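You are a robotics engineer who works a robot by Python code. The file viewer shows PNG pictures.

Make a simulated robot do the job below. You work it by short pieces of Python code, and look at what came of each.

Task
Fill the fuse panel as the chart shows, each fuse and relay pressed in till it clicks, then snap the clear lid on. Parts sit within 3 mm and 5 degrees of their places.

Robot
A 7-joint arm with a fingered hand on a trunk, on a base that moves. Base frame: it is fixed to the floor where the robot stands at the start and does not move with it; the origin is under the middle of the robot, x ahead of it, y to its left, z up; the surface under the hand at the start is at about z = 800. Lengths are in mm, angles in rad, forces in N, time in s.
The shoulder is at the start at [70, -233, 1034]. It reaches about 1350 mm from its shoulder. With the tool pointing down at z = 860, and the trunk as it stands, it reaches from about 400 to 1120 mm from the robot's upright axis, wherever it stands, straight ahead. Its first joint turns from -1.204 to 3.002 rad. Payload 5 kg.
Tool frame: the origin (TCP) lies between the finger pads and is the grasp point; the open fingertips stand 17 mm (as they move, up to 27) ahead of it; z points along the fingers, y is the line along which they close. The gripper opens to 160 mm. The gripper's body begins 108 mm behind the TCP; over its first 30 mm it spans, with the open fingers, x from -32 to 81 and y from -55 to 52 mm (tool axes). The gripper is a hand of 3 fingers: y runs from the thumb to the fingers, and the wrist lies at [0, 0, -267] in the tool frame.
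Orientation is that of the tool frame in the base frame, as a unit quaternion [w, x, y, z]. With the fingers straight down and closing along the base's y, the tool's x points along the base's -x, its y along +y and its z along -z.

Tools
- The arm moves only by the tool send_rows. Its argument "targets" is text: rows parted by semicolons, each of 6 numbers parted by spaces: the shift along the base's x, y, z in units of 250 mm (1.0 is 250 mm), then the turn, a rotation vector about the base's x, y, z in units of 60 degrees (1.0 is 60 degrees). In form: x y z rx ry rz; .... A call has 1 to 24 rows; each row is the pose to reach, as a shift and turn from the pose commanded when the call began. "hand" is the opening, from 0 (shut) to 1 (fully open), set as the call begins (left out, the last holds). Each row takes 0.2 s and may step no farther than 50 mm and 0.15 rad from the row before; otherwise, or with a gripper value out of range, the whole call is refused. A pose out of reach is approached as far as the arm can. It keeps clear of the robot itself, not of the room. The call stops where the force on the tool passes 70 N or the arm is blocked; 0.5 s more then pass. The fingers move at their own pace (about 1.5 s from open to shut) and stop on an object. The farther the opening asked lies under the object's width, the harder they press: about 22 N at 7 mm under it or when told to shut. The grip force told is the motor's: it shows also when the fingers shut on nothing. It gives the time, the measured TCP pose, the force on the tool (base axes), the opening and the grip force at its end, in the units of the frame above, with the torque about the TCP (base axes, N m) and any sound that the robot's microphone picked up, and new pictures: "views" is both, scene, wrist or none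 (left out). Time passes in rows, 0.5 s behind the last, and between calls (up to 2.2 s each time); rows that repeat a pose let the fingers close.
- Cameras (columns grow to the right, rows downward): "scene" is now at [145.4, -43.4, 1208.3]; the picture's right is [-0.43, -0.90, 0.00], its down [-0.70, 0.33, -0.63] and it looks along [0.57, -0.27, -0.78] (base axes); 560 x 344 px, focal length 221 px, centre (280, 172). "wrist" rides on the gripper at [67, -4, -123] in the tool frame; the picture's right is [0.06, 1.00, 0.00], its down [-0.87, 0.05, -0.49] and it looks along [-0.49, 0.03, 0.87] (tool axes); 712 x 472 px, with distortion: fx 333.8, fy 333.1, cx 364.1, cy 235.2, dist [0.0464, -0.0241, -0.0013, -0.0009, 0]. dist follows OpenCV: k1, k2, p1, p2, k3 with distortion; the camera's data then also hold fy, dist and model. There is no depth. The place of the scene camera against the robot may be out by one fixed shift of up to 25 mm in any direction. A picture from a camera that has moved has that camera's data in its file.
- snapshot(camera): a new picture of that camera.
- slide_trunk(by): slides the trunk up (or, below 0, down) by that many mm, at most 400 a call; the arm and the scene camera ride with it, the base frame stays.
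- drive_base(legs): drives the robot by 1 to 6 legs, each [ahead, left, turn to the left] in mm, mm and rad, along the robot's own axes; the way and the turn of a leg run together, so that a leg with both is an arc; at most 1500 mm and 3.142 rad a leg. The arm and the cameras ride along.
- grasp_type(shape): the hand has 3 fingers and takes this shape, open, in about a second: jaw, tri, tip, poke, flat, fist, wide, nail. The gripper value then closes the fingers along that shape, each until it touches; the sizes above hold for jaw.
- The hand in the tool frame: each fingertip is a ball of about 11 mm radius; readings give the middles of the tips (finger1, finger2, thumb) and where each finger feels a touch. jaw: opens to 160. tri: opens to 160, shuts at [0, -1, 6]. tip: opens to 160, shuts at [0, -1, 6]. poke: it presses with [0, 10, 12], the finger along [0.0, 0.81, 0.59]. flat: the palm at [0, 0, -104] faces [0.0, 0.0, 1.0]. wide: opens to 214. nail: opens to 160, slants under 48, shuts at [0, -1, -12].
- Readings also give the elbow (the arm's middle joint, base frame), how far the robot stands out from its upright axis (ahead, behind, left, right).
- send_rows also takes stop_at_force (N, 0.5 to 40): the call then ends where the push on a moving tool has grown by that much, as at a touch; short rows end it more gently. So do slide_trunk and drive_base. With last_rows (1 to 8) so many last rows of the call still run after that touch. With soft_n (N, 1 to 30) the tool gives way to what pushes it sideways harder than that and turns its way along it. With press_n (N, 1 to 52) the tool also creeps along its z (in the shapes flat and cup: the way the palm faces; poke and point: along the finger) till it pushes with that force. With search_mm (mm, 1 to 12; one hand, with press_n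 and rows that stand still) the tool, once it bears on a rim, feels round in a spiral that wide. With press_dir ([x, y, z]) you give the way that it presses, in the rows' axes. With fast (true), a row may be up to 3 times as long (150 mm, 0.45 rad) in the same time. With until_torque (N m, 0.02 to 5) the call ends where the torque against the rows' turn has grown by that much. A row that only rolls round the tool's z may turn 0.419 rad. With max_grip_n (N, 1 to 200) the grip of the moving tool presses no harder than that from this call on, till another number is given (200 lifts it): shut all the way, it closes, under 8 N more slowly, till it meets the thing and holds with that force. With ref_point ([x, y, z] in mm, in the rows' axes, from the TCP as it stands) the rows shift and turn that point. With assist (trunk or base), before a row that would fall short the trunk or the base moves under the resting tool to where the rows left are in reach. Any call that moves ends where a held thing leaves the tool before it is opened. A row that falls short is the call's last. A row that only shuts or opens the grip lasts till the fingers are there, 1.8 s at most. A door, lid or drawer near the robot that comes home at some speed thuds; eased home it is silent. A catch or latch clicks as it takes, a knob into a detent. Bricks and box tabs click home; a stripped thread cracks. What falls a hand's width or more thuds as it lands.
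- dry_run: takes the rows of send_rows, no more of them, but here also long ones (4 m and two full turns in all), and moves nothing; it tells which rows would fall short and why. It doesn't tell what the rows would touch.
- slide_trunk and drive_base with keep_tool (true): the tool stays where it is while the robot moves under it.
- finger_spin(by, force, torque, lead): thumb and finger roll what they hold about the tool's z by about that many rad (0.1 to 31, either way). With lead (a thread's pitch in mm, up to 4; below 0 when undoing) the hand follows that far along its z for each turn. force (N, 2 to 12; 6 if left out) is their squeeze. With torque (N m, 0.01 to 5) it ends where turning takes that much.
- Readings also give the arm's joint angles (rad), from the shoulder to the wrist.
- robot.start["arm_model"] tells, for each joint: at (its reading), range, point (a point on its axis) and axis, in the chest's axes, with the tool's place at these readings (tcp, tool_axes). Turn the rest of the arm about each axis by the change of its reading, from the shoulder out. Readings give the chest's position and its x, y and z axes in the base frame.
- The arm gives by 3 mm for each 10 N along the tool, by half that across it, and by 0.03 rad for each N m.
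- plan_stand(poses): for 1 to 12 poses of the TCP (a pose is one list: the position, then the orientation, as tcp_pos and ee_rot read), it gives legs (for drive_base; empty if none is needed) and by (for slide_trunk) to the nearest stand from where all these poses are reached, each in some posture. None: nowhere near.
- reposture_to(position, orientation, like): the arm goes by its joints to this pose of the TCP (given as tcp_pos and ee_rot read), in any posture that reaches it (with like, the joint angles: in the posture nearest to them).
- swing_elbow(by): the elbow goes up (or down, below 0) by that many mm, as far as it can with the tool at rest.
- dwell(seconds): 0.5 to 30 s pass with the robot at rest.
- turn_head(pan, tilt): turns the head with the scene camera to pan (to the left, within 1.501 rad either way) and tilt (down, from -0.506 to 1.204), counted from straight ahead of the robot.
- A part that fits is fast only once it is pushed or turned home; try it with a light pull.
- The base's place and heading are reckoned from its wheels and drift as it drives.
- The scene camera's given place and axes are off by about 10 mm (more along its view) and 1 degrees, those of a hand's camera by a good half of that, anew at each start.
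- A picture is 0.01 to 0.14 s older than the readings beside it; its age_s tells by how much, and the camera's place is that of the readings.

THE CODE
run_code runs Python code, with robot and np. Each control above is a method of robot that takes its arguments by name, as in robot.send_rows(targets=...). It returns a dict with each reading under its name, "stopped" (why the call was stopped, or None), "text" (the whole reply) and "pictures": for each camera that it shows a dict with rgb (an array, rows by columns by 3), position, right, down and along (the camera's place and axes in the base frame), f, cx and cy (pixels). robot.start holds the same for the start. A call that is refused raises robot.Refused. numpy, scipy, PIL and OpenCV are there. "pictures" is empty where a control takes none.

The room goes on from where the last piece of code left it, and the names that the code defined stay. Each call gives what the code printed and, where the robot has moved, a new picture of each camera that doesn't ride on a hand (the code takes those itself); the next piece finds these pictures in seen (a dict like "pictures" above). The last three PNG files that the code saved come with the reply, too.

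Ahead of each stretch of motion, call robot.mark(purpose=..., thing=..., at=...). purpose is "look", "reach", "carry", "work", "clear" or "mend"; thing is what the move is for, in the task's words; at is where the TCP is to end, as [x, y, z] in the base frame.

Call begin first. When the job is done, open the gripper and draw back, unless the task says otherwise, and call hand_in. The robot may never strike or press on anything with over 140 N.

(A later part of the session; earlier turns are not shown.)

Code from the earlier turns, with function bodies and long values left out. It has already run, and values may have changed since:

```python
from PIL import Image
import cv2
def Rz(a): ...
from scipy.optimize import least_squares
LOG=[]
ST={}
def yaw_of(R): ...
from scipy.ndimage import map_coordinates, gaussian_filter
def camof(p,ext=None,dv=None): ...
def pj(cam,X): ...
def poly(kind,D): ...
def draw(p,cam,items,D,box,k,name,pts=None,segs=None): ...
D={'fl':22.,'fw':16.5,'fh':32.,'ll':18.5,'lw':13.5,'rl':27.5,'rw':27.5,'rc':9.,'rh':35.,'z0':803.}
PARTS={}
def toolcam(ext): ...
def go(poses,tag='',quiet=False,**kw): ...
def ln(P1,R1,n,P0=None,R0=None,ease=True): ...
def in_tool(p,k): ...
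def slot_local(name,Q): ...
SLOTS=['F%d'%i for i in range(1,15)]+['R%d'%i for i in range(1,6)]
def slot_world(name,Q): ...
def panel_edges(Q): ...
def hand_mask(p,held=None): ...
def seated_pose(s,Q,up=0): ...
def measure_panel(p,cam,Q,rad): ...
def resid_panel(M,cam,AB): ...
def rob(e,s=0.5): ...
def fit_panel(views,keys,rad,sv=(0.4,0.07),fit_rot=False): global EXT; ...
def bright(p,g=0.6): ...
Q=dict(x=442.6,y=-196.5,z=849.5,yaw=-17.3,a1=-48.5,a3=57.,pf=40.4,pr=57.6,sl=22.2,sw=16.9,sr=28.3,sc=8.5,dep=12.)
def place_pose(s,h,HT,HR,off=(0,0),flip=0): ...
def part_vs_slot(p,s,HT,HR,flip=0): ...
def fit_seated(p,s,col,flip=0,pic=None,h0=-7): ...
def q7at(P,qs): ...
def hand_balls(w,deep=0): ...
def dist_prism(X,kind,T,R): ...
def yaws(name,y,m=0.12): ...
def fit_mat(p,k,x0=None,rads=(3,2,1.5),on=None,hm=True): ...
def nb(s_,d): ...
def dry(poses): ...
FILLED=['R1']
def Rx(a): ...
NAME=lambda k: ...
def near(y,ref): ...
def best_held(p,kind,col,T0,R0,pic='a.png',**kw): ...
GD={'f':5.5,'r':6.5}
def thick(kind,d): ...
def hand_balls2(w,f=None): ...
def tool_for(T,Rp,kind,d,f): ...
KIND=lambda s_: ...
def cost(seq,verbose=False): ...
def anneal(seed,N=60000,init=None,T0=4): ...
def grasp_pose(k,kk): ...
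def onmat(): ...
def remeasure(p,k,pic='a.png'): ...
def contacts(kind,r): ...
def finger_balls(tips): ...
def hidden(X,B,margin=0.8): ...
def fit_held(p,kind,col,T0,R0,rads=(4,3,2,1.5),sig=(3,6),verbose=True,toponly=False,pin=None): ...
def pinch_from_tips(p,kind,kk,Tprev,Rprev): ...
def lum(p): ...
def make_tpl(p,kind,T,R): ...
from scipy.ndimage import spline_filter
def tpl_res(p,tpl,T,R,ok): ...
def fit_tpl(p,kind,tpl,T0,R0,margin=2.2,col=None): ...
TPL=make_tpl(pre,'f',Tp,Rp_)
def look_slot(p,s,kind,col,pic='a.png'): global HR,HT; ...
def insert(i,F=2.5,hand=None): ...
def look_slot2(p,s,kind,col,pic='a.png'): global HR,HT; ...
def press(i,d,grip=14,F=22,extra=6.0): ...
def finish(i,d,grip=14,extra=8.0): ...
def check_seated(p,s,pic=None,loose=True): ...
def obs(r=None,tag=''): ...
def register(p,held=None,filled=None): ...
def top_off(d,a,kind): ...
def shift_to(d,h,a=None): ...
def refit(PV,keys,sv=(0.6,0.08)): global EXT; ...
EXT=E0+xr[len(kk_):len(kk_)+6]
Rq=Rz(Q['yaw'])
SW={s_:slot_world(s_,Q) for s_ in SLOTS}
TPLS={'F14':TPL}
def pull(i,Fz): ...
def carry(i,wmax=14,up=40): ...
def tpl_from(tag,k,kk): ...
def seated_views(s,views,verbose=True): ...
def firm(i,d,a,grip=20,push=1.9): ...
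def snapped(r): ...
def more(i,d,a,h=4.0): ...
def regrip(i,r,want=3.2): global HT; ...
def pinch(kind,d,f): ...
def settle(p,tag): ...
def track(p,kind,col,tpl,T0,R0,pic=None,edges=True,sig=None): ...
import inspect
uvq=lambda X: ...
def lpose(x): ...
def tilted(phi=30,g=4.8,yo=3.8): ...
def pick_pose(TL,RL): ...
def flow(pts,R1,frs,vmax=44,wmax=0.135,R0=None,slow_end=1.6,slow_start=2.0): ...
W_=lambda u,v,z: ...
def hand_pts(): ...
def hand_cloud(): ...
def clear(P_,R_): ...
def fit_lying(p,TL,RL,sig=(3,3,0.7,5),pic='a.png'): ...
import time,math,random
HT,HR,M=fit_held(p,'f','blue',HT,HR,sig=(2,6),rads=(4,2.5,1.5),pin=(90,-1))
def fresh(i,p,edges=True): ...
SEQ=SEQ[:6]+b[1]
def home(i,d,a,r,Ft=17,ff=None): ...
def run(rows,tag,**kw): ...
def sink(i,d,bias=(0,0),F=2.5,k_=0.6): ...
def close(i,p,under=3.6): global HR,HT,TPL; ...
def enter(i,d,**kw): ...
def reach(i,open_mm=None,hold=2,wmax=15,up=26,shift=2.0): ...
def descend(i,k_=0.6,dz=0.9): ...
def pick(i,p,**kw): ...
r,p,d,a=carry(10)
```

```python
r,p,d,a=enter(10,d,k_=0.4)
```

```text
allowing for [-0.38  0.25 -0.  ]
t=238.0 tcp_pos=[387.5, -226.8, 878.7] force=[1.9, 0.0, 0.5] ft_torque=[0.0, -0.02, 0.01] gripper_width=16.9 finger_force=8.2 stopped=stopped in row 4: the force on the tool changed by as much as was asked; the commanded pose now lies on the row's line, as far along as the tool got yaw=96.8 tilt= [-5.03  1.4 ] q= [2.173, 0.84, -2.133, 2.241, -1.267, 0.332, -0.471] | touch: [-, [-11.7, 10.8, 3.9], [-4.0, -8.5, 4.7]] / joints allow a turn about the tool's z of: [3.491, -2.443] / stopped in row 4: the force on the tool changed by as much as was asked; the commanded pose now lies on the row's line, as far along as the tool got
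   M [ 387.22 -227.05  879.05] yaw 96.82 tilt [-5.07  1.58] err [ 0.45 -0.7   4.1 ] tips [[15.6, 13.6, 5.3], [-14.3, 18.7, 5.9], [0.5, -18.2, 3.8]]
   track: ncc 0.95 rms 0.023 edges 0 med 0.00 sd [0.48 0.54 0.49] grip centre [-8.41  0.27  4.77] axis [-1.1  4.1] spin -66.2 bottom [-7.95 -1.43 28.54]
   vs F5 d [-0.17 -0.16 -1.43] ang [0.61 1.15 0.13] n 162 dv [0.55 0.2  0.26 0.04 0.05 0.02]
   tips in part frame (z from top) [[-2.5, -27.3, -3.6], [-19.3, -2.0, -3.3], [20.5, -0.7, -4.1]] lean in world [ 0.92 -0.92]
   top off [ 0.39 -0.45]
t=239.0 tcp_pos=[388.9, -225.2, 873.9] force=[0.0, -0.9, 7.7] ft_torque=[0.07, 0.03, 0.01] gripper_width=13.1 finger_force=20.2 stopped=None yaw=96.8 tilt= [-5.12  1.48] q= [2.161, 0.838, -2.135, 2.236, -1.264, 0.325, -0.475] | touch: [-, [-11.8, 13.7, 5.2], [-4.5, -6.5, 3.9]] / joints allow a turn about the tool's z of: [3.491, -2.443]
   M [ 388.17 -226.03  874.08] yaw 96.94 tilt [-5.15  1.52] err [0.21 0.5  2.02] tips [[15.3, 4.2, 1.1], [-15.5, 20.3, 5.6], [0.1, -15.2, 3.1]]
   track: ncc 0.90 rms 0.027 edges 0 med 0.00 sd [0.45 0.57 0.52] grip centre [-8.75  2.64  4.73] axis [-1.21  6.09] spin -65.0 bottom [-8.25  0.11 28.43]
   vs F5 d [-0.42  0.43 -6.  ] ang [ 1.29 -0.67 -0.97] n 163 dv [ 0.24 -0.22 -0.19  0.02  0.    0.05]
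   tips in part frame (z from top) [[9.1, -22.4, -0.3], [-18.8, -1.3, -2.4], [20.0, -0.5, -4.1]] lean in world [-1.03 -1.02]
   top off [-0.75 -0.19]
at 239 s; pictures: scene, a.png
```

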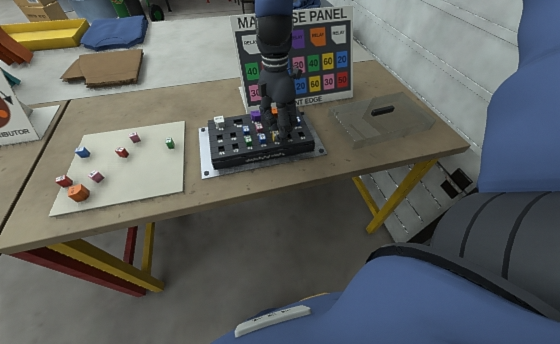

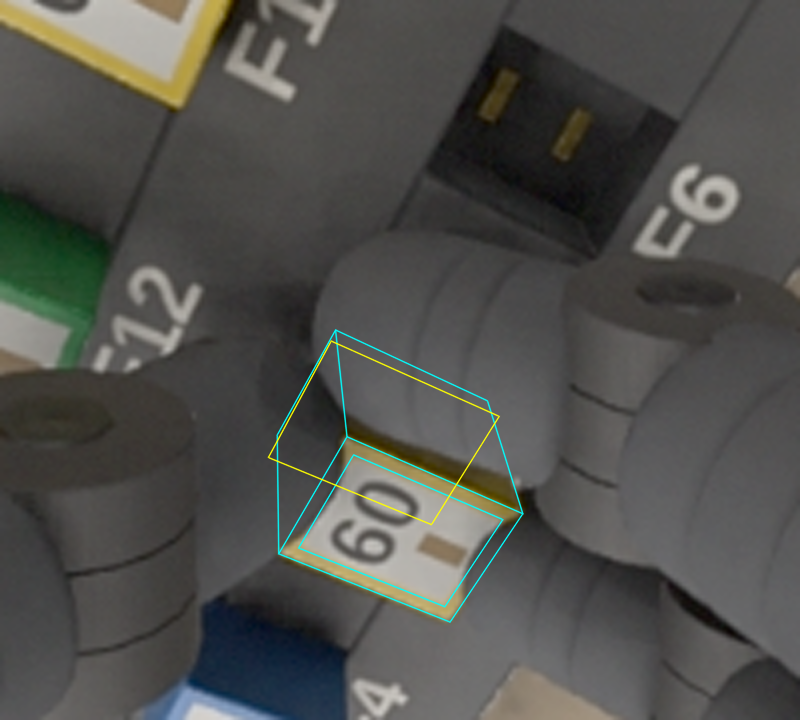

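```python
r,p,d,a=home(10,d,a,r,ff=0.5)
if snapped(r): pull(10,r['force'][2])
```

```text
t=240.0 tcp_pos=[390.0, -226.0, 868.5] force=[-1.8, -1.9, 14.8] ft_torque=[0.03, 0.08, -0.01] gripper_width=13.4 finger_force=20.2 stopped=None yaw=96.8 tilt= [-5.12  1.48] q= [2.15, 0.836, -2.136, 2.231, -1.26, 0.316, -0.478] | touch: [-, [-11.6, 15.4, 5.0], [-1.2, -8.3, 6.7]] / joints allow a turn about the tool's z of: [3.491, -2.443] / heard: snap
   M [ 389.67 -226.5   868.95] yaw 96.85 tilt [-5.1   1.48] err [0.68 0.17 3.28] tips [[14.9, 2.4, 1.5], [-14.8, 21.8, 5.8], [-0.4, -12.8, 2.7]]
   track: ncc 0.93 rms 0.029 edges 0 med 0.00 sd [0.54 0.68 0.56] grip centre [-8.62  4.05  3.78] axis [-1.49  6.04] spin -65.0 bottom [-8.    1.54 27.47]
   vs F5 d [ -0.05   0.23 -10.46] ang [ 0.99 -0.79 -0.92] n 164 dv [-0.15  0.09  0.44  0.02  0.06 -0.05]
   tips in part frame (z from top) [[11.6, -20.6, -2.1], [-18.8, -1.9, -3.6], [18.8, -0.4, -4.5]] lean in world [-1.06 -0.71]
   top off [-0.43 -0.24]
t=240.9 tcp_pos=[390.4, -226.6, 870.7] force=[-0.9, 1.7, -8.1] ft_torque=[-0.03, -0.03, 0.0] gripper_width=12.1 finger_force=19.6 stopped=None yaw=96.8 tilt= [-5.19  1.39] q= [2.155, 0.84, -2.131, 2.236, -1.267, 0.321, -0.476] | touch: [-, [-12.5, 14.6, 6.1], [-3.8, -6.9, 4.8]] / joints allow a turn about the tool's z of: [3.491, -2.443]
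   M [ 389.23 -227.14  871.21] yaw 96.78 tilt [-5.12  1.49] err [-0.35 -0.9  -8.5 ] tips [[14.9, 2.4, 1.5], [-15.0, 19.9, 5.8], [0.8, -14.1, 4.1]]
   track: ncc 0.85 rms 0.021 edges 0 med 0.00 sd [0.53 0.71 0.57] grip centre [-8.55  2.45  5.56] axis [0.02 5.26] spin -65.4 bottom [-8.56  0.26 29.29]
   vs F5 d [ 0.05 -0.12 -9.69] ang [ 2.    0.57 -0.63] n 160 dv [ 0.48  0.07 -0.05  0.05  0.1  -0.05]
SEATED F5 lean [ 2.    0.57 -0.63] top off [ 0.32 -1.08]
at 241 s; pictures: scene, a.png
```

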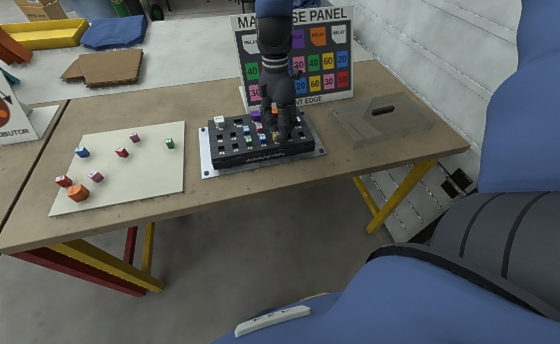

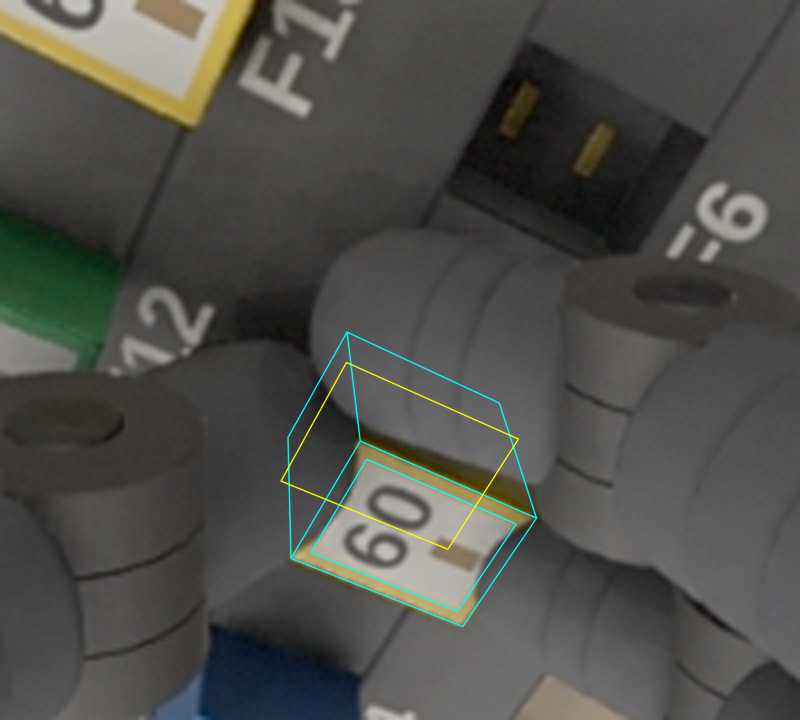

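```python
r,p=reach(11,open_mm=22,hold=3,shift=2.6)
```

```text
reach rA 16 rows, step 45 mm 0.05 rad
t=244.4 tcp_pos=[600.0, 190.3, 876.6] force=[0.7, -0.9, -0.6] ft_torque=[0.0, -0.01, 0.01] gripper_width=21.5 finger_force=0.1 stopped=None yaw=116.5 tilt= [-1.  -1.4] q= [2.009, -0.002, -2.0, 1.553, -1.182, 0.457, -0.6] | joints allow a turn about the tool's z of: [3.665, -2.793]
   M [599.05 189.79 876.69] yaw 116.57 tilt [-1.16 -1.46] err [ 2.73 -1.4   3.09] tips [[15.3, 20.8, 5.9], [-14.1, 20.5, 5.5], [0.3, -23.4, 4.8]]
   part rA was [599.4  184.27  47.61] now [599.18 185.06  48.47] n 143 med 0.19
at 244 s; pictures: scene, a.png
```

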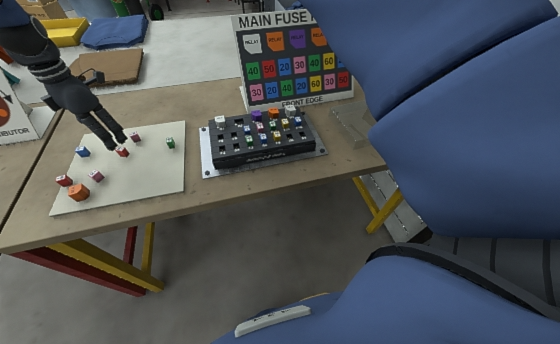

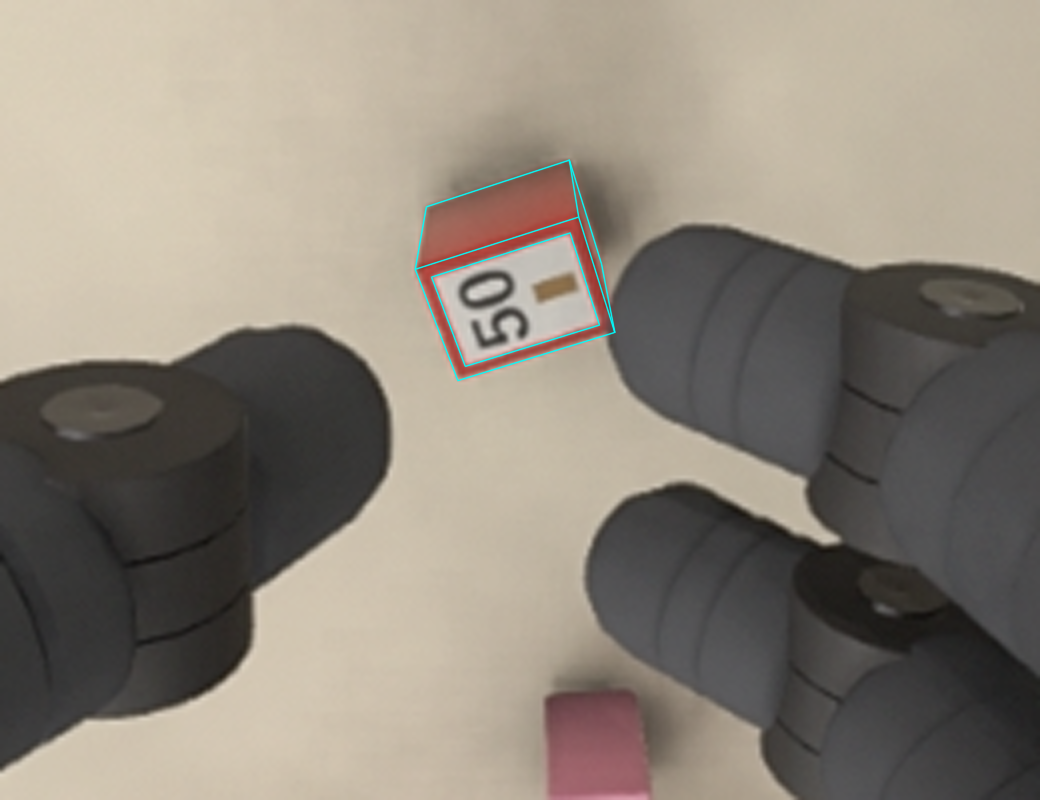

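```python
r,p=pick(11,p,dz=0.5,k_=0.5)
```

```text
allowing for [ 1.36 -0.7   0.  ]
t=245.6 tcp_pos=[597.1, 193.1, 842.5] force=[-0.7, 0.6, -0.8] ft_torque=[0.02, -0.01, -0.01] gripper_width=27.7 finger_force=0.0 stopped=None yaw=116.5 tilt= [-0.94 -1.3 ] q= [1.976, -0.01, -2.023, 1.562, -1.147, 0.419, -0.579] | joints allow a turn about the tool's z of: [3.665, -2.793]
   M [596.16 192.83 842.41] yaw 116.47 tilt [-1.1  -1.36] err [-1.31  1.53  1.33] tips [[15.1, 25.3, 6.0], [-15.3, 25.1, 6.1], [-0.3, -25.2, 4.7]]
   part rA was [599.18 185.06  48.47] now [599.45 185.67  48.67] n 170 med 0.12
   held: sd [0.2  0.05 0.43 0.25 0.24 0.28] n 169 med 0.10 grip centre [7.73 0.04 7.35] axis [0.88 1.89] spin -112.1
   part off by [ 0.23 -0.16  1.95] turned [ 0.13 -0.16 -1.25]
t=246.9 tcp_pos=[597.7, 193.7, 840.4] force=[-0.1, 0.5, -0.2] ft_torque=[0.05, -0.03, -0.01] gripper_width=14.8 finger_force=7.3 stopped=None yaw=116.5 tilt= [-0.94 -1.3 ] q= [1.976, -0.012, -2.025, 1.56, -1.147, 0.417, -0.579] | mean force: [-0.38, 0.3, -0.21] / touch: [[11.6, 13.3, 6.8], -, [3.5, -8.0, 5.1]] / joints allow a turn about the tool's z of: [3.665, -2.793]
   M [596.54 193.34 841.14] yaw 116.51 tilt [-1.06 -1.38] err [ 0.14  0.65 -0.92] tips [[14.2, 19.7, 5.9], [-14.8, 12.4, 4.4], [-0.4, -17.1, 4.5]]
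   track: ncc 0.96 rms 0.027 edges 64 med 0.10 sd [0.2  0.25 0.19] grip centre [7.77 1.98 5.83] axis [2.13 4.11] spin -115.0 bottom [ 6.88  0.26 29.58]
   tips in part frame (z from top) [[-18.7, 1.7, -2.2], [0.2, 24.9, -2.3], [20.8, -0.7, -4.0]] lean in world [-1.67 -2.36]
at 247 s; pictures: scene, a.png
```

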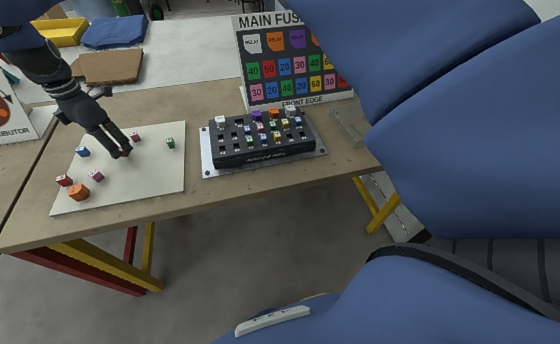

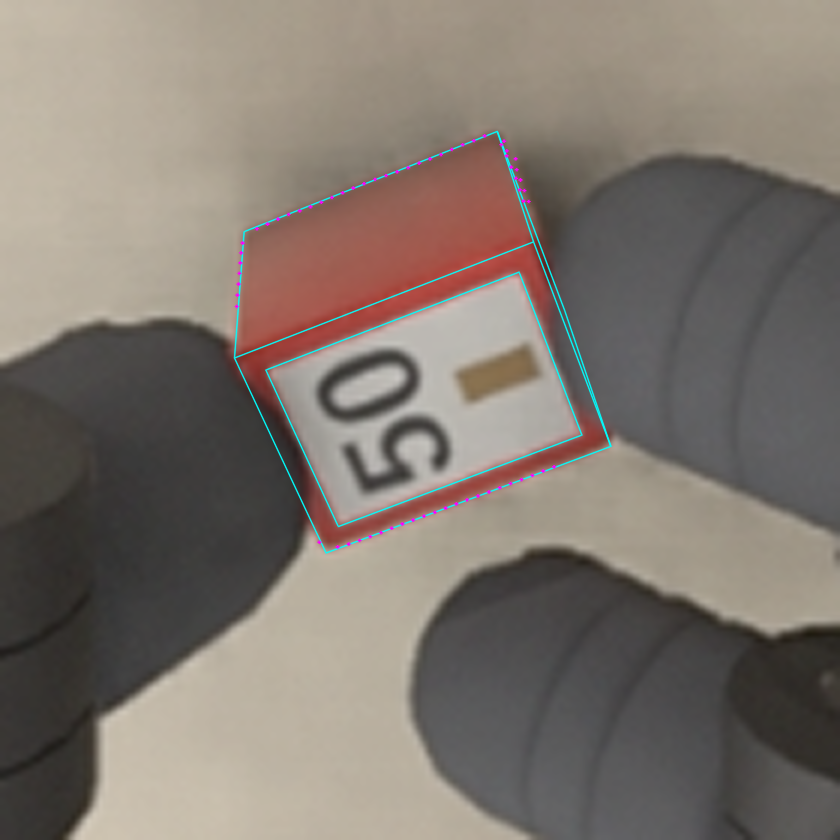

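```python
r,p,d,a=carry(11)
```

```text
carry rA 13 rows, step 44 mm 0.19 rad
t=249.8 tcp_pos=[475.5, -114.2, 887.1] force=[-0.5, 0.2, -0.7] ft_torque=[0.02, 0.02, 0.01] gripper_width=14.3 finger_force=8.1 stopped=None yaw=47.9 tilt= [-4.67  0.93] q= [2.115, 0.576, -2.079, 2.053, -1.201, 0.389, 0.471] | touch: [[12.6, 13.3, 5.8], -, [3.8, -8.4, 5.4]] / joints allow a turn about the tool's z of: [2.443, -3.491]
   M [ 475.31 -114.88  888.26] yaw 47.91 tilt [-4.63  1.06] err [ 1.67 -1.16 -0.58] tips [[14.2, 19.7, 5.9], [-14.8, 12.4, 4.4], [-0.4, -17.1, 4.5]]
   track: ncc 0.94 rms 0.026 edges 64 med 0.18 sd [0.22 0.29 0.21] grip centre [7.9  1.79 5.65] axis [1.79 3.54] spin -114.9 bottom [ 7.15  0.31 29.43]
   vs F9 d [ 0.71 -1.52  7.35] ang [-0.25  0.79 -0.06] n 71 dv [ 0.69 -0.64 -0.57  0.04  0.03 -0.03]
   tips in part frame (z from top) [[-18.9, 1.8, -2.5], [0.0, 25.1, -2.4], [20.7, -0.4, -3.9]] lean in world [0.82 0.01]
at 250 s; pictures: scene, a.png
```

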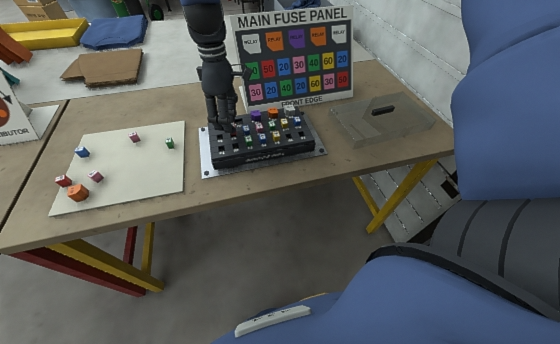

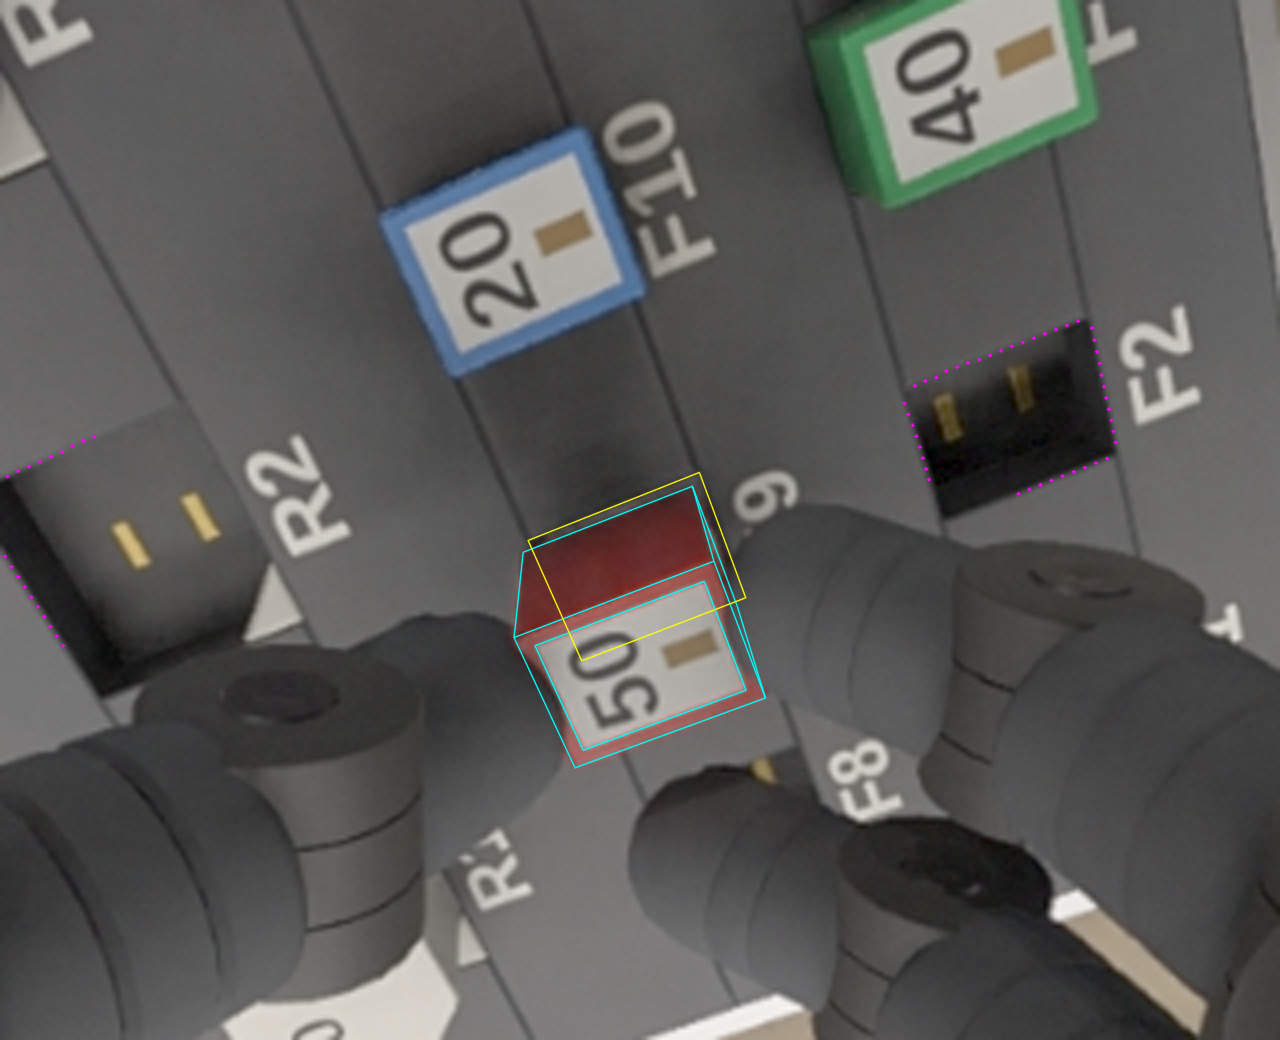

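```python
r,p,d,a=enter(11,d,k_=0.4)
```

```text
allowing for [ 0.67 -0.46 -0.  ]
t=251.3 tcp_pos=[475.1, -113.7, 877.9] force=[0.9, 0.3, 0.4] ft_torque=[0.03, -0.02, -0.02] gripper_width=14.3 finger_force=7.7 stopped=stopped in row 4: the force on the tool changed by as much as was asked; the commanded pose now lies on the row's line, as far along as the tool got yaw=47.9 tilt= [-4.72  1.03] q= [2.103, 0.572, -2.089, 2.054, -1.187, 0.374, 0.476] | touch: [[11.9, 13.0, 5.4], -, [3.7, -7.7, 5.1]] / joints allow a turn about the tool's z of: [2.443, -3.491] / stopped in row 4: the force on the tool changed by as much as was asked; the commanded pose now lies on the row's line, as far along as the tool got
   M [ 474.   -113.83  878.03] yaw 48.09 tilt [-4.65  0.99] err [-0.6  0.1  2.4] tips [[14.2, 19.7, 5.9], [-14.8, 12.4, 4.4], [-0.4, -17.1, 4.5]]
   track: ncc 0.97 rms 0.026 edges 0 med 0.00 sd [0.43 0.61 0.63] grip centre [7.81 1.7  5.66] axis [3.19 2.85] spin -114.8 bottom [ 6.48  0.51 29.43]
   vs F9 d [ 0.13  0.22 -3.36] ang [1.27 0.83 0.04] n 95 dv [ 0.03 -0.21  0.15  0.02  0.03 -0.02]
   tips in part frame (z from top) [[-19.0, 1.8, -2.6], [-0.1, 25.0, -3.1], [20.5, -0.4, -3.8]] lean in world [ 0.42 -1.46]
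   top off [ 0.52 -0.39]
t=252.6 tcp_pos=[474.6, -113.5, 874.6] force=[1.7, -0.7, 4.9] ft_torque=[-0.07, 0.01, 0.02] gripper_width=12.2 finger_force=19.9 stopped=None yaw=48.1 tilt= [-4.73  0.77] q= [2.1, 0.572, -2.091, 2.054, -1.187, 0.368, 0.475] | touch: [[11.9, 13.8, 5.0], -, [3.5, -7.1, 5.3]] / joints allow a turn about the tool's z of: [2.443, -3.491]
   M [ 474.86 -113.92  874.82] yaw 48.06 tilt [-4.66  0.97] err [0.18 1.06 1.97] tips [[15.6, 20.9, 6.1], [-15.6, 4.2, 1.3], [-0.4, -15.2, 4.3]]
   track: ncc 0.92 rms 0.028 edges 0 med 0.00 sd [0.45 0.58 0.62] grip centre [7.93 3.17 4.89] axis [2.68 4.96] spin -115.8 bottom [ 6.81  1.11 28.61]
   vs F9 d [-0.13  0.12 -5.05] ang [-0.11 -0.85  1.02] n 90 dv [ 0.4  -0.24 -0.57  0.02  0.04 -0.01]
   tips in part frame (z from top) [[-19.3, 0.8, -2.9], [9.6, 21.6, -1.0], [20.1, -0.5, -5.0]] lean in world [-0.78  0.35]
   top off [-0.54  0.17]
at 253 s; pictures: scene, a.png
```

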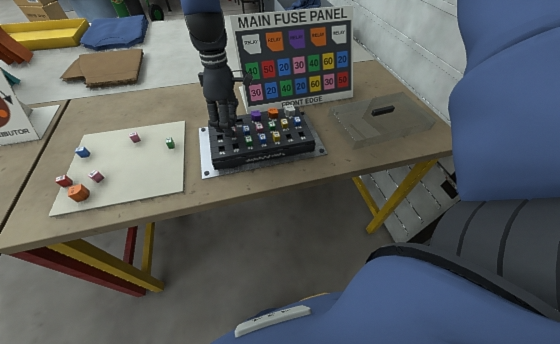

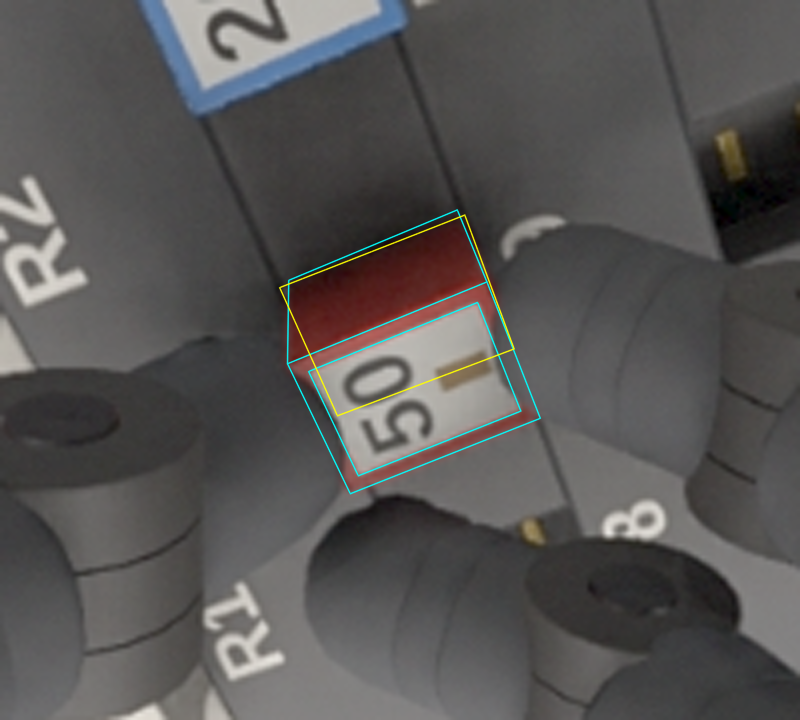

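```python
r,p,d,a=home(11,d,a,r,ff=0.8)
if snapped(r): pull(11,r['force'][2])
```

```text
t=253.6 tcp_pos=[475.8, -113.7, 869.3] force=[0.8, -1.3, 15.6] ft_torque=[-0.09, -0.04, 0.0] gripper_width=12.7 finger_force=20.1 stopped=None yaw=47.8 tilt= [-4.57  0.98] q= [2.087, 0.572, -2.093, 2.051, -1.183, 0.356, 0.473] | touch: [[12.1, 14.7, 4.8], -, [0.0, -7.8, 7.8]] / joints allow a turn about the tool's z of: [2.443, -3.491] / heard: snap
   M [ 475.72 -114.54  869.13] yaw 48.04 tilt [-4.47  1.  ] err [0.76 0.63 4.71] tips [[14.6, 21.9, 5.7], [-15.6, 4.2, 1.3], [0.2, -12.8, 2.7]]
   track: ncc 0.90 rms 0.027 edges 0 med 0.00 sd [0.57 0.67 0.73] grip centre [7.94 4.31 4.38] axis [3.02 4.83] spin -115.7 bottom [ 6.68  2.3  28.1 ]
   vs F9 d [  0.16   0.21 -10.71] ang [ 0.32 -1.06  0.87] n 90 dv [ 0.16 -0.59 -0.18  0.04  0.03  0.  ]
   tips in part frame (z from top) [[-18.8, 1.6, -3.1], [10.6, 21.2, -1.8], [18.8, -0.4, -3.8]] lean in world [-1.11 -0.  ]
   top off [-0.35  0.06]
t=254.5 tcp_pos=[476.1, -113.6, 870.4] force=[1.6, -0.5, -8.7] ft_torque=[-0.04, -0.05, 0.01] gripper_width=12.2 finger_force=20.0 stopped=None yaw=47.9 tilt= [-4.67  0.93] q= [2.091, 0.574, -2.087, 2.054, -1.189, 0.361, 0.475] | touch: [[11.9, 16.0, 6.2], -, [3.9, -4.6, 5.3]] / joints allow a turn about the tool's z of: [2.443, -3.491]
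   M [ 475.63 -114.29  870.36] yaw 48.07 tilt [-4.64  1.04] err [ 0.52  0.65 -9.94] tips [[14.6, 22.5, 6.4], [-15.6, 4.2, 1.3], [0.2, -12.8, 2.7]]
   track: ncc 0.92 rms 0.029 edges 0 med 0.00 sd [0.53 0.6  0.69] grip centre [7.98 4.65 5.78] axis [2.86 6.96] spin -115.4 bottom [ 6.79  1.75 29.41]
   vs F9 d [  0.1    0.1  -10.14] ang [-0.72 -2.76  0.63] n 90 dv [ 0.32 -0.33 -0.78  0.03  0.04 -0.02]
SEATED F9 lean [-0.72 -2.76  0.63] top off [-1.22  0.45]
at 254 s; pictures: scene, a.png
```

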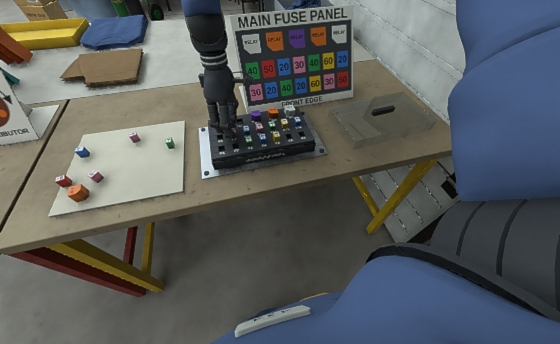

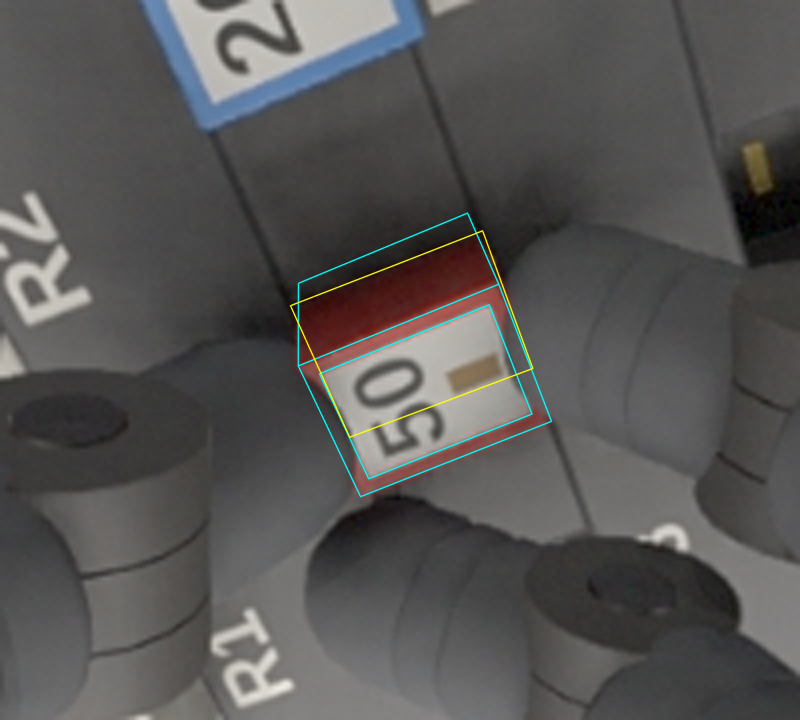

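```python
def part_occ(C,X,filled,m=1.5):
    "is the sight line from C to X cut by a seated part"
    Cl=Rq.T@(C-SW['F11']); Xl=(X-SW['F11'])@Rq; dl=Xl-Cl; occ=np.zeros(len(X),bool)
    for s in filled:
        c=Rq.T@(SW[s]-SW['F11']); hw=np.array([13.75,13.75]) if s[0]=='R' else np.array([10.75,8]); H=22.5 if s[0]=='R' else 18
        lo=np.r_[c[:2]-hw-m,-1]; hi=np.r_[c[:2]+hw+m,H]; t0=(lo-Cl)/dl; t1=(hi-Cl)/dl
        tn=np.minimum(t0,t1).max(1); tf=np.maximum(t0,t1).min(1); occ|=(tn<tf)&(tn<0.999)
    return occ
def hmask(p):
    if 'hm2' not in p: p['hm2']=cv2.dilate(hand_mask(p,p.get('held')).astype(np.uint8),np.ones((9,9),np.uint8))>0
    return p['hm2']
def visible(p,cam,X):
    z=(X-cam[0])@cam[1]; uv=pj(cam,X); ok=(z[:,2]>40)&(uv[:,0]>5)&(uv[:,0]<706)&(uv[:,1]>5)&(uv[:,1]<466)&(np.abs(z[:,0]/z[:,2])<1.12)
    ok&=~hmask(p)[np.clip(uv[:,1].astype(int),0,471),np.clip(uv[:,0].astype(int),0,711)]; ok&=~part_occ(cam[0],X,p['filled'])
    return ok,uv,z[:,2]
REG=[q for q in LOG if q.get('npanel',0)>110 and 'dv' in q]; print(len(REG),[q['tag'] for q in REG])
gu,gv=np.meshgrid(np.arange(110,-110,-0.4),np.arange(160,-160,-0.4),indexing='ij'); GX=SW['F11']+np.c_[gu.ravel(),gv.ravel(),np.zeros(gu.size)]@Rq.T
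acc=np.zeros(len(GX)); wt=np.zeros(len(GX))
for q in REG:
    cam=camof(q,EXT,q['dv']); ok,uv,z=visible(q,cam,GX); L=lum(q); dist=np.linalg.norm(GX-cam[0],axis=1); cs=(cam[0][2]-852)/dist
    w_=ok*(cs/dist*150)**6; v_=map_coordinates(L,[uv[:,1],uv[:,0]],order=1,mode='nearest'); acc+=w_*v_; wt+=w_
ORT=(acc/np.maximum(wt,1e-9)).reshape(gu.shape); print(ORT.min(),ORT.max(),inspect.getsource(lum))
Image.fromarray(np.uint8(np.clip((ORT-np.percentile(ORT,1))/(np.percentile(ORT,99.8)-np.percentile(ORT,1)),0,1)*255)).resize((1600,1100)).save('a.png')
```

```text
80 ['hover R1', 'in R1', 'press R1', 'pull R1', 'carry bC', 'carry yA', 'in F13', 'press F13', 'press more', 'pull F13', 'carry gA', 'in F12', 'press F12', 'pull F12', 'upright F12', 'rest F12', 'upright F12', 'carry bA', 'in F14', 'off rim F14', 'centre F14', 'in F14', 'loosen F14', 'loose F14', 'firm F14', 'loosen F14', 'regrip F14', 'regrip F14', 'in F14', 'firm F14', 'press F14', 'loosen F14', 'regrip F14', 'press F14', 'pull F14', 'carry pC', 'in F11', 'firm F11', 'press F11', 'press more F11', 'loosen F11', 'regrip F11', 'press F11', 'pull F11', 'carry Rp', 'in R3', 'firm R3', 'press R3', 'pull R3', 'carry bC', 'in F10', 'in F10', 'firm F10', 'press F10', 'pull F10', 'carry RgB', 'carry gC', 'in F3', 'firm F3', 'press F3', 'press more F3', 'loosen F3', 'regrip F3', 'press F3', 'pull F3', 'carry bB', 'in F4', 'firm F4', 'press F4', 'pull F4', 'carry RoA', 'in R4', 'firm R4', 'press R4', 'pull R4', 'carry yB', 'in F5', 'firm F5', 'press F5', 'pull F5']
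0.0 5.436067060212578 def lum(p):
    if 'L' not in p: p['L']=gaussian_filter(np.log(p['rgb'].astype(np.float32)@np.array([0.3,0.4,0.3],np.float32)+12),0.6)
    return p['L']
at 254 s; pictures: a.png
```

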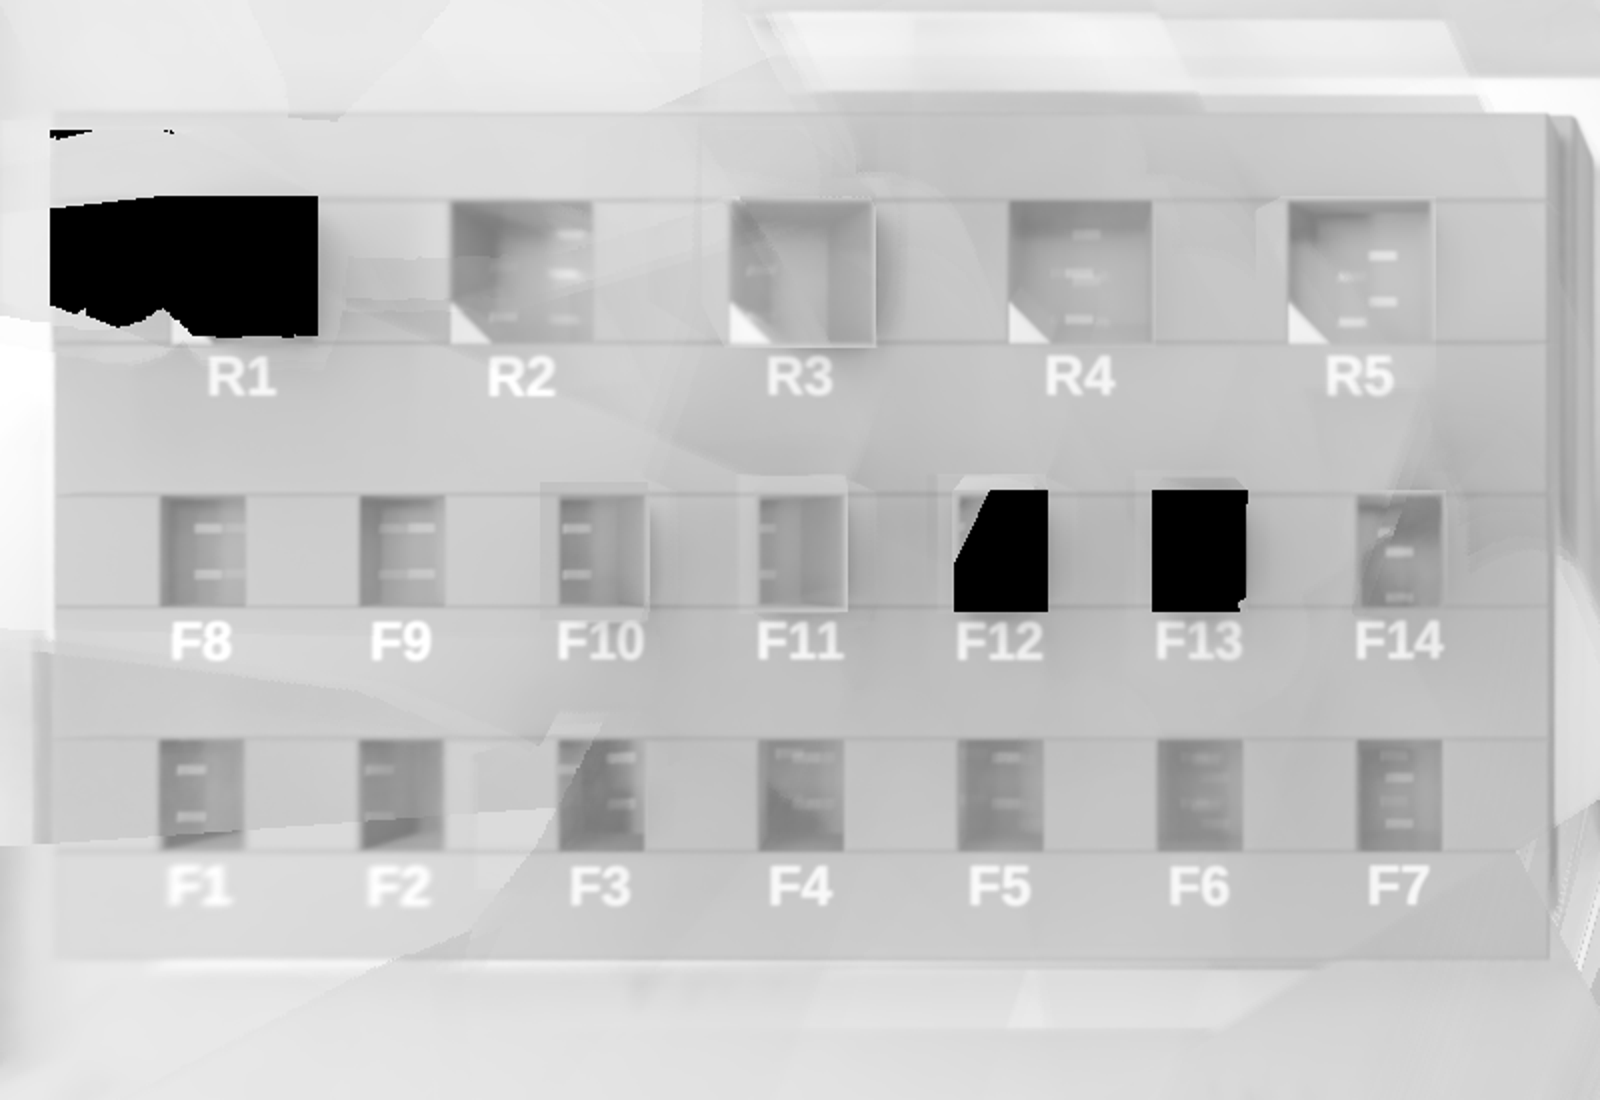

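```python
LAB={}
for s in SLOTS:
    c=Rq.T@(SW[s]-SW['F11']); u0=c[0]-(14.45 if s[0]=='R' else 11.35)
    m=((gu<u0-1.2)&(gu>u0-12.5)&(np.abs(gv-c[1])<(10.5 if len(s)==3 else 8.5))); m[1::2,:]=False; m[:,1::2]=False
    LAB[s]=(GX[m.ravel()],ORT[m])
def lab_res(p,cam,use):
    if 'Ls' not in p: p['Ls']=spline_filter(lum(p),3)
    out=[]
    for X,A,w_ in use:
        uv=pj(cam,X); c=map_coordinates(p['Ls'],[uv[:,1],uv[:,0]],order=3,prefilter=False); out.append((c-A@np.linalg.lstsq(A,c,rcond=None)[0])*w_)
    return np.concatenate(out)
register_edges=register if register.__doc__=="fit this picture's pose to the panel" else register_edges
def register(p,held=None,filled=None,edges=True):
    "fit this picture's pose to the panel: slot edges and printed labels"
    if held is not None: p['held']=held; p.pop('hm2',None)
    p['filled']=list(FILLED) if filled is None else filled; AB=panel_edges(Q); cam=camof(p,EXT); use=[]; names=[]
    for s,(X,v) in LAB.items():
        ok,uv,z=visible(p,cam,X); dist=np.linalg.norm(X[0]-cam[0])
        if ok.mean()>0.45 and dist<260:
            Y=(X[ok]-X[ok].mean(0))[:,:2]/10; use.append((X[ok],np.c_[v[ok]-v[ok].mean(),np.ones(ok.sum()),Y],min(1,(150/dist)**2))); names.append(s)
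    if not use: return register_edges(p,held,filled)
    best=min((np.abs(lab_res(p,camof(p,EXT,np.array([dx,dy,0,0,0,0.])),use)).mean(),dx,dy) for dx in np.arange(-2.4,2.5,0.8) for dy in np.arange(-2.4,2.5,0.8))
    dv=np.array([best[1],best[2],0,0,0,0.]); M=np.zeros((0,6))
    for rad in (0,1.5):
        if rad and edges: M=measure_panel(p,camof(p,EXT,dv),Q,rad)
        def f(x):
            c=camof(p,EXT,x); return np.r_[rob(lab_res(p,c,use),0.1)*0.6,rob(resid_panel(M,c,AB),0.5) if len(M) else [],x/np.repeat([0.8,0.1],3)]
        s_=least_squares(f,dv,x_scale=[0.2,0.2,0.2,0.05,0.05,0.05]); dv=s_.x
    p['dv']=dv; p['npanel']=len(M); p['labels']=names; p['lrms']=lab_res(p,camof(p,EXT,dv),use).std()
    C,R=camof(p,EXT,dv); tc=toolcam(EXT); ST['MR']=R@tc[1].T; ST['M']=C-ST['MR']@tc[0]
    return M
keep=(ST['M'].copy(),ST['MR'].copy())
for q in [q for q in LOG if q['tag'] in ('carry bB','press F4','carry yB','in F5','carry RoA','carry rA','press F9','carry gC','carry RgB','in F10','pull F9')]:
    q2=dict(q); old=q['dv'].copy(); tc=toolcam(EXT)
    def tip(dv):
        C,R=camof(q,EXT,dv); Rt=R@tc[1].T; return C-Rt@tc[0]+Rt@[0,0,25]
    t0=time.time(); register(q2,None,q['filled'],edges=False); a_=tip(q2['dv'])-tip(old); register(q2,None,q['filled']); print(q['tag'],q2['labels'],'rms %.3f'%q2['lrms'],'labels only',a_,'both',tip(q2['dv'])-tip(old),'%.1fs'%(time.time()-t0))
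ST['M'],ST['MR']=keep
```

```text
in F10 ['F3', 'F4', 'F11', 'R1', 'R3'] rms 0.038 labels only [ 0.02  0.03 -0.11] both [ 0.01  0.02 -0.08] 0.6s
in F10 ['F3', 'F4', 'F11', 'R1', 'R3'] rms 0.140 labels only [ 0.43  0.16 -0.05] both [ 0.43  0.16 -0.05] 0.3s
carry RgB ['F7'] rms 0.046 labels only [ 0.39 -0.03 -0.1 ] both [-0.    0.01 -0.15] 0.2s
carry gC ['F5', 'F6', 'F7', 'F8', 'F9', 'F10', 'F11', 'F12', 'R1', 'R2'] rms 0.089 labels only [ 0.23  0.23 -0.47] both [ 0.23  0.23 -0.47] 0.5s
carry bB ['F1', 'F2', 'F3', 'F5', 'F6', 'F11', 'F12', 'F13', 'R3'] rms 0.038 labels only [-0.01 -0.03 -0.13] both [-0.03 -0.03 -0.12] 0.9s
press F4 ['F1', 'F2', 'F3', 'F6', 'F12', 'R3'] rms 0.052 labels only [ 0.   -0.06 -0.17] both [-0.02 -0.03 -0.16] 0.8s
carry RoA ['F7', 'F10', 'R2', 'R3'] rms 0.048 labels only [ 0.31 -0.51  0.2 ] both [ 0.31 -0.51  0.2 ] 0.3s
carry yB ['F2', 'F3', 'F6', 'F7', 'F12', 'F13', 'F14', 'R3', 'R4'] rms 0.039 labels only [ 0.05 -0.06 -0.1 ] both [ 0.04 -0.05 -0.08] 1.0s
in F5 ['F2', 'F3', 'F4', 'F7', 'F13', 'F14', 'R4'] rms 0.042 labels only [ 0.06 -0.05 -0.05] both [ 0.05 -0.04 -0.03] 0.9s
carry rA ['F2', 'F3', 'F10', 'R2', 'R3'] rms 0.072 labels only [ 0.05 -0.03 -0.01] both [ 0.03 -0.03  0.  ] 0.9s
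press F9 ['F2', 'F10', 'R2', 'R3'] rms 0.105 labels only [-0.06 -0.14 -0.19] both [-0.05 -0.12 -0.09] 0.7s
pull F9 ['F2', 'F10', 'R2', 'R3'] rms 0.103 labels only [-0.05 -0.11 -0.2 ] both [-0.05 -0.09 -0.09] 0.7s
at 254 s; pictures: none, as the robot has not moved
```

```python
src=inspect.getsource(register).replace("dv=np.array([best[1],best[2],0,0,0,0.])","dv=np.array([best[1],best[2],0,0,0,0.]).round(3)")
exec(src)
keep=(ST['M'].copy(),ST['MR'].copy())
for q in [q for q in LOG if q['tag'] in ('carry RoA','carry gC','in F10','carry RgB','press R5','carry bA','in F14')]:
    q2=dict(q); old=q['dv'].copy(); tc=toolcam(EXT)
    def tip(dv):
        C,R=camof(q,EXT,dv); Rt=R@tc[1].T; return C-Rt@tc[0]+Rt@[0,0,25]
    register(q2,None,q['filled'],edges=False); a_=tip(q2['dv'])-tip(old); register(q2,None,q['filled']); print(q['tag'],q2.get('labels'),'rms %.3f'%q2.get('lrms',0),'labels only',a_,'both',tip(q2['dv'])-tip(old))
ST['M'],ST['MR']=keep
def look_slot(p,s,kind,col,pic='a.png'):
    global HT,HR
    HT,HR=track(p,kind,col,TPL,HT,HR); M=register(p,(kind,HT,HR)); d,a,Pt,Rt=part_vs_slot(p,s,HT,HR)
    print('   vs',s,'d',d,'ang',a,'n',len(M),p.get('labels'),'rms %.3f'%p.get('lrms',0),'dv',p['dv'])
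    if pic:
        A,B,nm=panel_edges(Q); draw(bright(p),camof(p,EXT,p['dv']),[(kind,Pt+Rt@HT,Rt@HR)],D,(200,40,520,300),3,pic,M[:,4:6] if len(M) else None,[(u,v) for u,v,n in zip(A,B,nm) if n==s]);
    return d,a
def look_slot2(p,s,kind,col,pic='a.png'):
    global HT,HR
    HT,HR=track(p,kind,col,TPL,HT,HR,edges=False); M=register(p,(kind,HT,HR)); d,a,Pt,Rt=part_vs_slot(p,s,HT,HR)
    print('   vs',s,'d',d,'ang',a,'n',len(M),p.get('labels'),'rms %.3f'%p.get('lrms',0),'dv',p['dv'])
    if pic:
        A,B,nm=panel_edges(Q); draw(bright(p),camof(p,EXT,p['dv']),[(kind,Pt+Rt@HT,Rt@HR)],D,(260,110,460,290),4,pic,None,[(u,v) for u,v,n in zip(A,B,nm) if n==s]);
    return d,a
for s in FILLED:
    if s in TPLS:
        vs=[q for q in LOG if 'dv' in q and s in q.get('filled',[]) and q['tag'].split()[0] in ('carry','in') ]
        if vs: seated_views(s,vs)
```

```text
carry bA ['F5', 'F11', 'F12'] rms 0.038 labels only [-0.02 -0.29 -0.04] both [ 0.01 -0.02 -0.12]
in F14 ['F5', 'F11', 'F12', 'F13'] rms 0.040 labels only [-0.1  -0.38 -0.1 ] both [ 0.06 -0.07 -0.16]
in F14 ['F4', 'F5', 'F11', 'F12', 'F13'] rms 0.038 labels only [-0.04 -0.32 -0.08] both [ 0.05 -0.07 -0.19]
in F14 ['F4', 'F5', 'F11', 'F12', 'F13'] rms 0.038 labels only [-0.05 -0.23 -0.14] both [ 0.04 -0.07 -0.18]
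in F10 ['F3', 'F4', 'F11', 'R1', 'R3'] rms 0.038 labels only [ 0.02  0.03 -0.11] both [ 0.01  0.02 -0.08]
in F10 ['F3', 'F4', 'F11', 'R1', 'R3'] rms 0.037 labels only [-0.    0.05 -0.09] both [-0.01  0.04 -0.07]
carry RgB ['F7'] rms 0.046 labels only [ 0.39 -0.03 -0.1 ] both [-0.    0.01 -0.15]
press R5 ['F7'] rms 0.050 labels only [ 0.02  0.09 -0.38] both [ 0.07  0.07 -0.16]
carry gC ['F5', 'F6', 'F7', 'F8', 'F9', 'F10', 'F11', 'F12', 'R1', 'R2'] rms 0.041 labels only [-0.    0.03 -0.22] both [ 0.    0.02 -0.13]
carry RoA ['F7', 'F10', 'R2', 'R3'] rms 0.037 labels only [ 0.02 -0.1  -0.35] both [-0.08 -0.05 -0.24]
   R1: top offset [-1.5   0.72] depth -9.1 ang [-2.28 -3.39  0.27] lean 4.1 sd [0.03 0.09 0.18] views 11 rms 0.049
   F13: top offset [-0.19  0.96] depth -8.5 ang [-2.79 -0.59 -0.23] lean 2.8 sd [0.01 0.16 0.16] views 10 rms 0.047
   F12: top offset [-0.88  0.53] depth -9.3 ang [-2.19 -2.02  0.09] lean 3.0 sd [0.02 0.16 0.16] views 9 rms 0.055
   F14: top offset [-0.02 -0.64] depth -8.8 ang [ 0.95 -0.53 -1.27] lean 1.1 sd [0.04 0.25 0.14] views 4 rms 0.063
   F11: top offset [-0.23 -0.77] depth -10.1 ang [ 1.11 -0.83  1.44] lean 1.4 sd [0.02 0.29 0.23] views 8 rms 0.062
   R3: top offset [ 0.37 -1.45] depth -9.2 ang [ 1.35  1.07 -0.26] lean 1.7 sd [0.02 0.12 0.22] views 13 rms 0.049
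   F10: top offset [-1.63 -0.84] depth -9.5 ang [ 1.59 -3.79  0.5 ] lean 4.1 sd [0.02 0.27 0.21] views 6 rms 0.079
   R5: top offset [-0.35 -0.43] depth -9.3 ang [-2.15 -1.38  0.08] lean 2.6 sd [0.44 1.14 1.01] views 2 rms 0.056
   F3: top offset [0.31 0.59] depth -8.9 ang [-1.23  0.66  0.71] lean 1.4 sd [0.02 0.18 0.16] views 7 rms 0.082
   F4: top offset [ 0.15 -0.01] depth -9.3 ang [ 0.49  0.93 -0.48] lean 1.1 sd [0.32 0.33 0.37] views 2 rms 0.038
   R4: top offset [ 0.76 -0.22] depth -11.3 ang [ 1.44 -0.52 -0.28] lean 1.5 sd [0.42 0.53 0.65] views 2 rms 0.028
at 254 s; pictures: none, as the robot has not moved
```

```python
r,p=reach(12,hold=3,shift=2.5)
```

```text
reach gB 10 rows, step 46 mm 0.02 rad
t=256.9 tcp_pos=[569.4, 57.3, 875.3] force=[0.4, 0.2, -0.5] ft_torque=[0.0, 0.0, 0.0] gripper_width=28.7 finger_force=0.0 stopped=None yaw=52.9 tilt= [-2.2   0.57] q= [2.028, 0.25, -2.018, 1.772, -1.162, 0.403, 0.468] | joints allow a turn about the tool's z of: [2.618, -3.665]
   M [569.25  56.63 875.7 ] yaw 52.93 tilt [-2.1   0.59] err [ 1.57 -2.75  2.11] tips [[14.5, 24.3, 6.6], [-15.4, 25.2, 6.1], [-0.4, -25.7, 5.0]]
   part gB was [562.85  53.55 -15.97] now [563.25  54.31 -16.99] n 146 med 0.16
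at 257 s; pictures: scene, a.png
```

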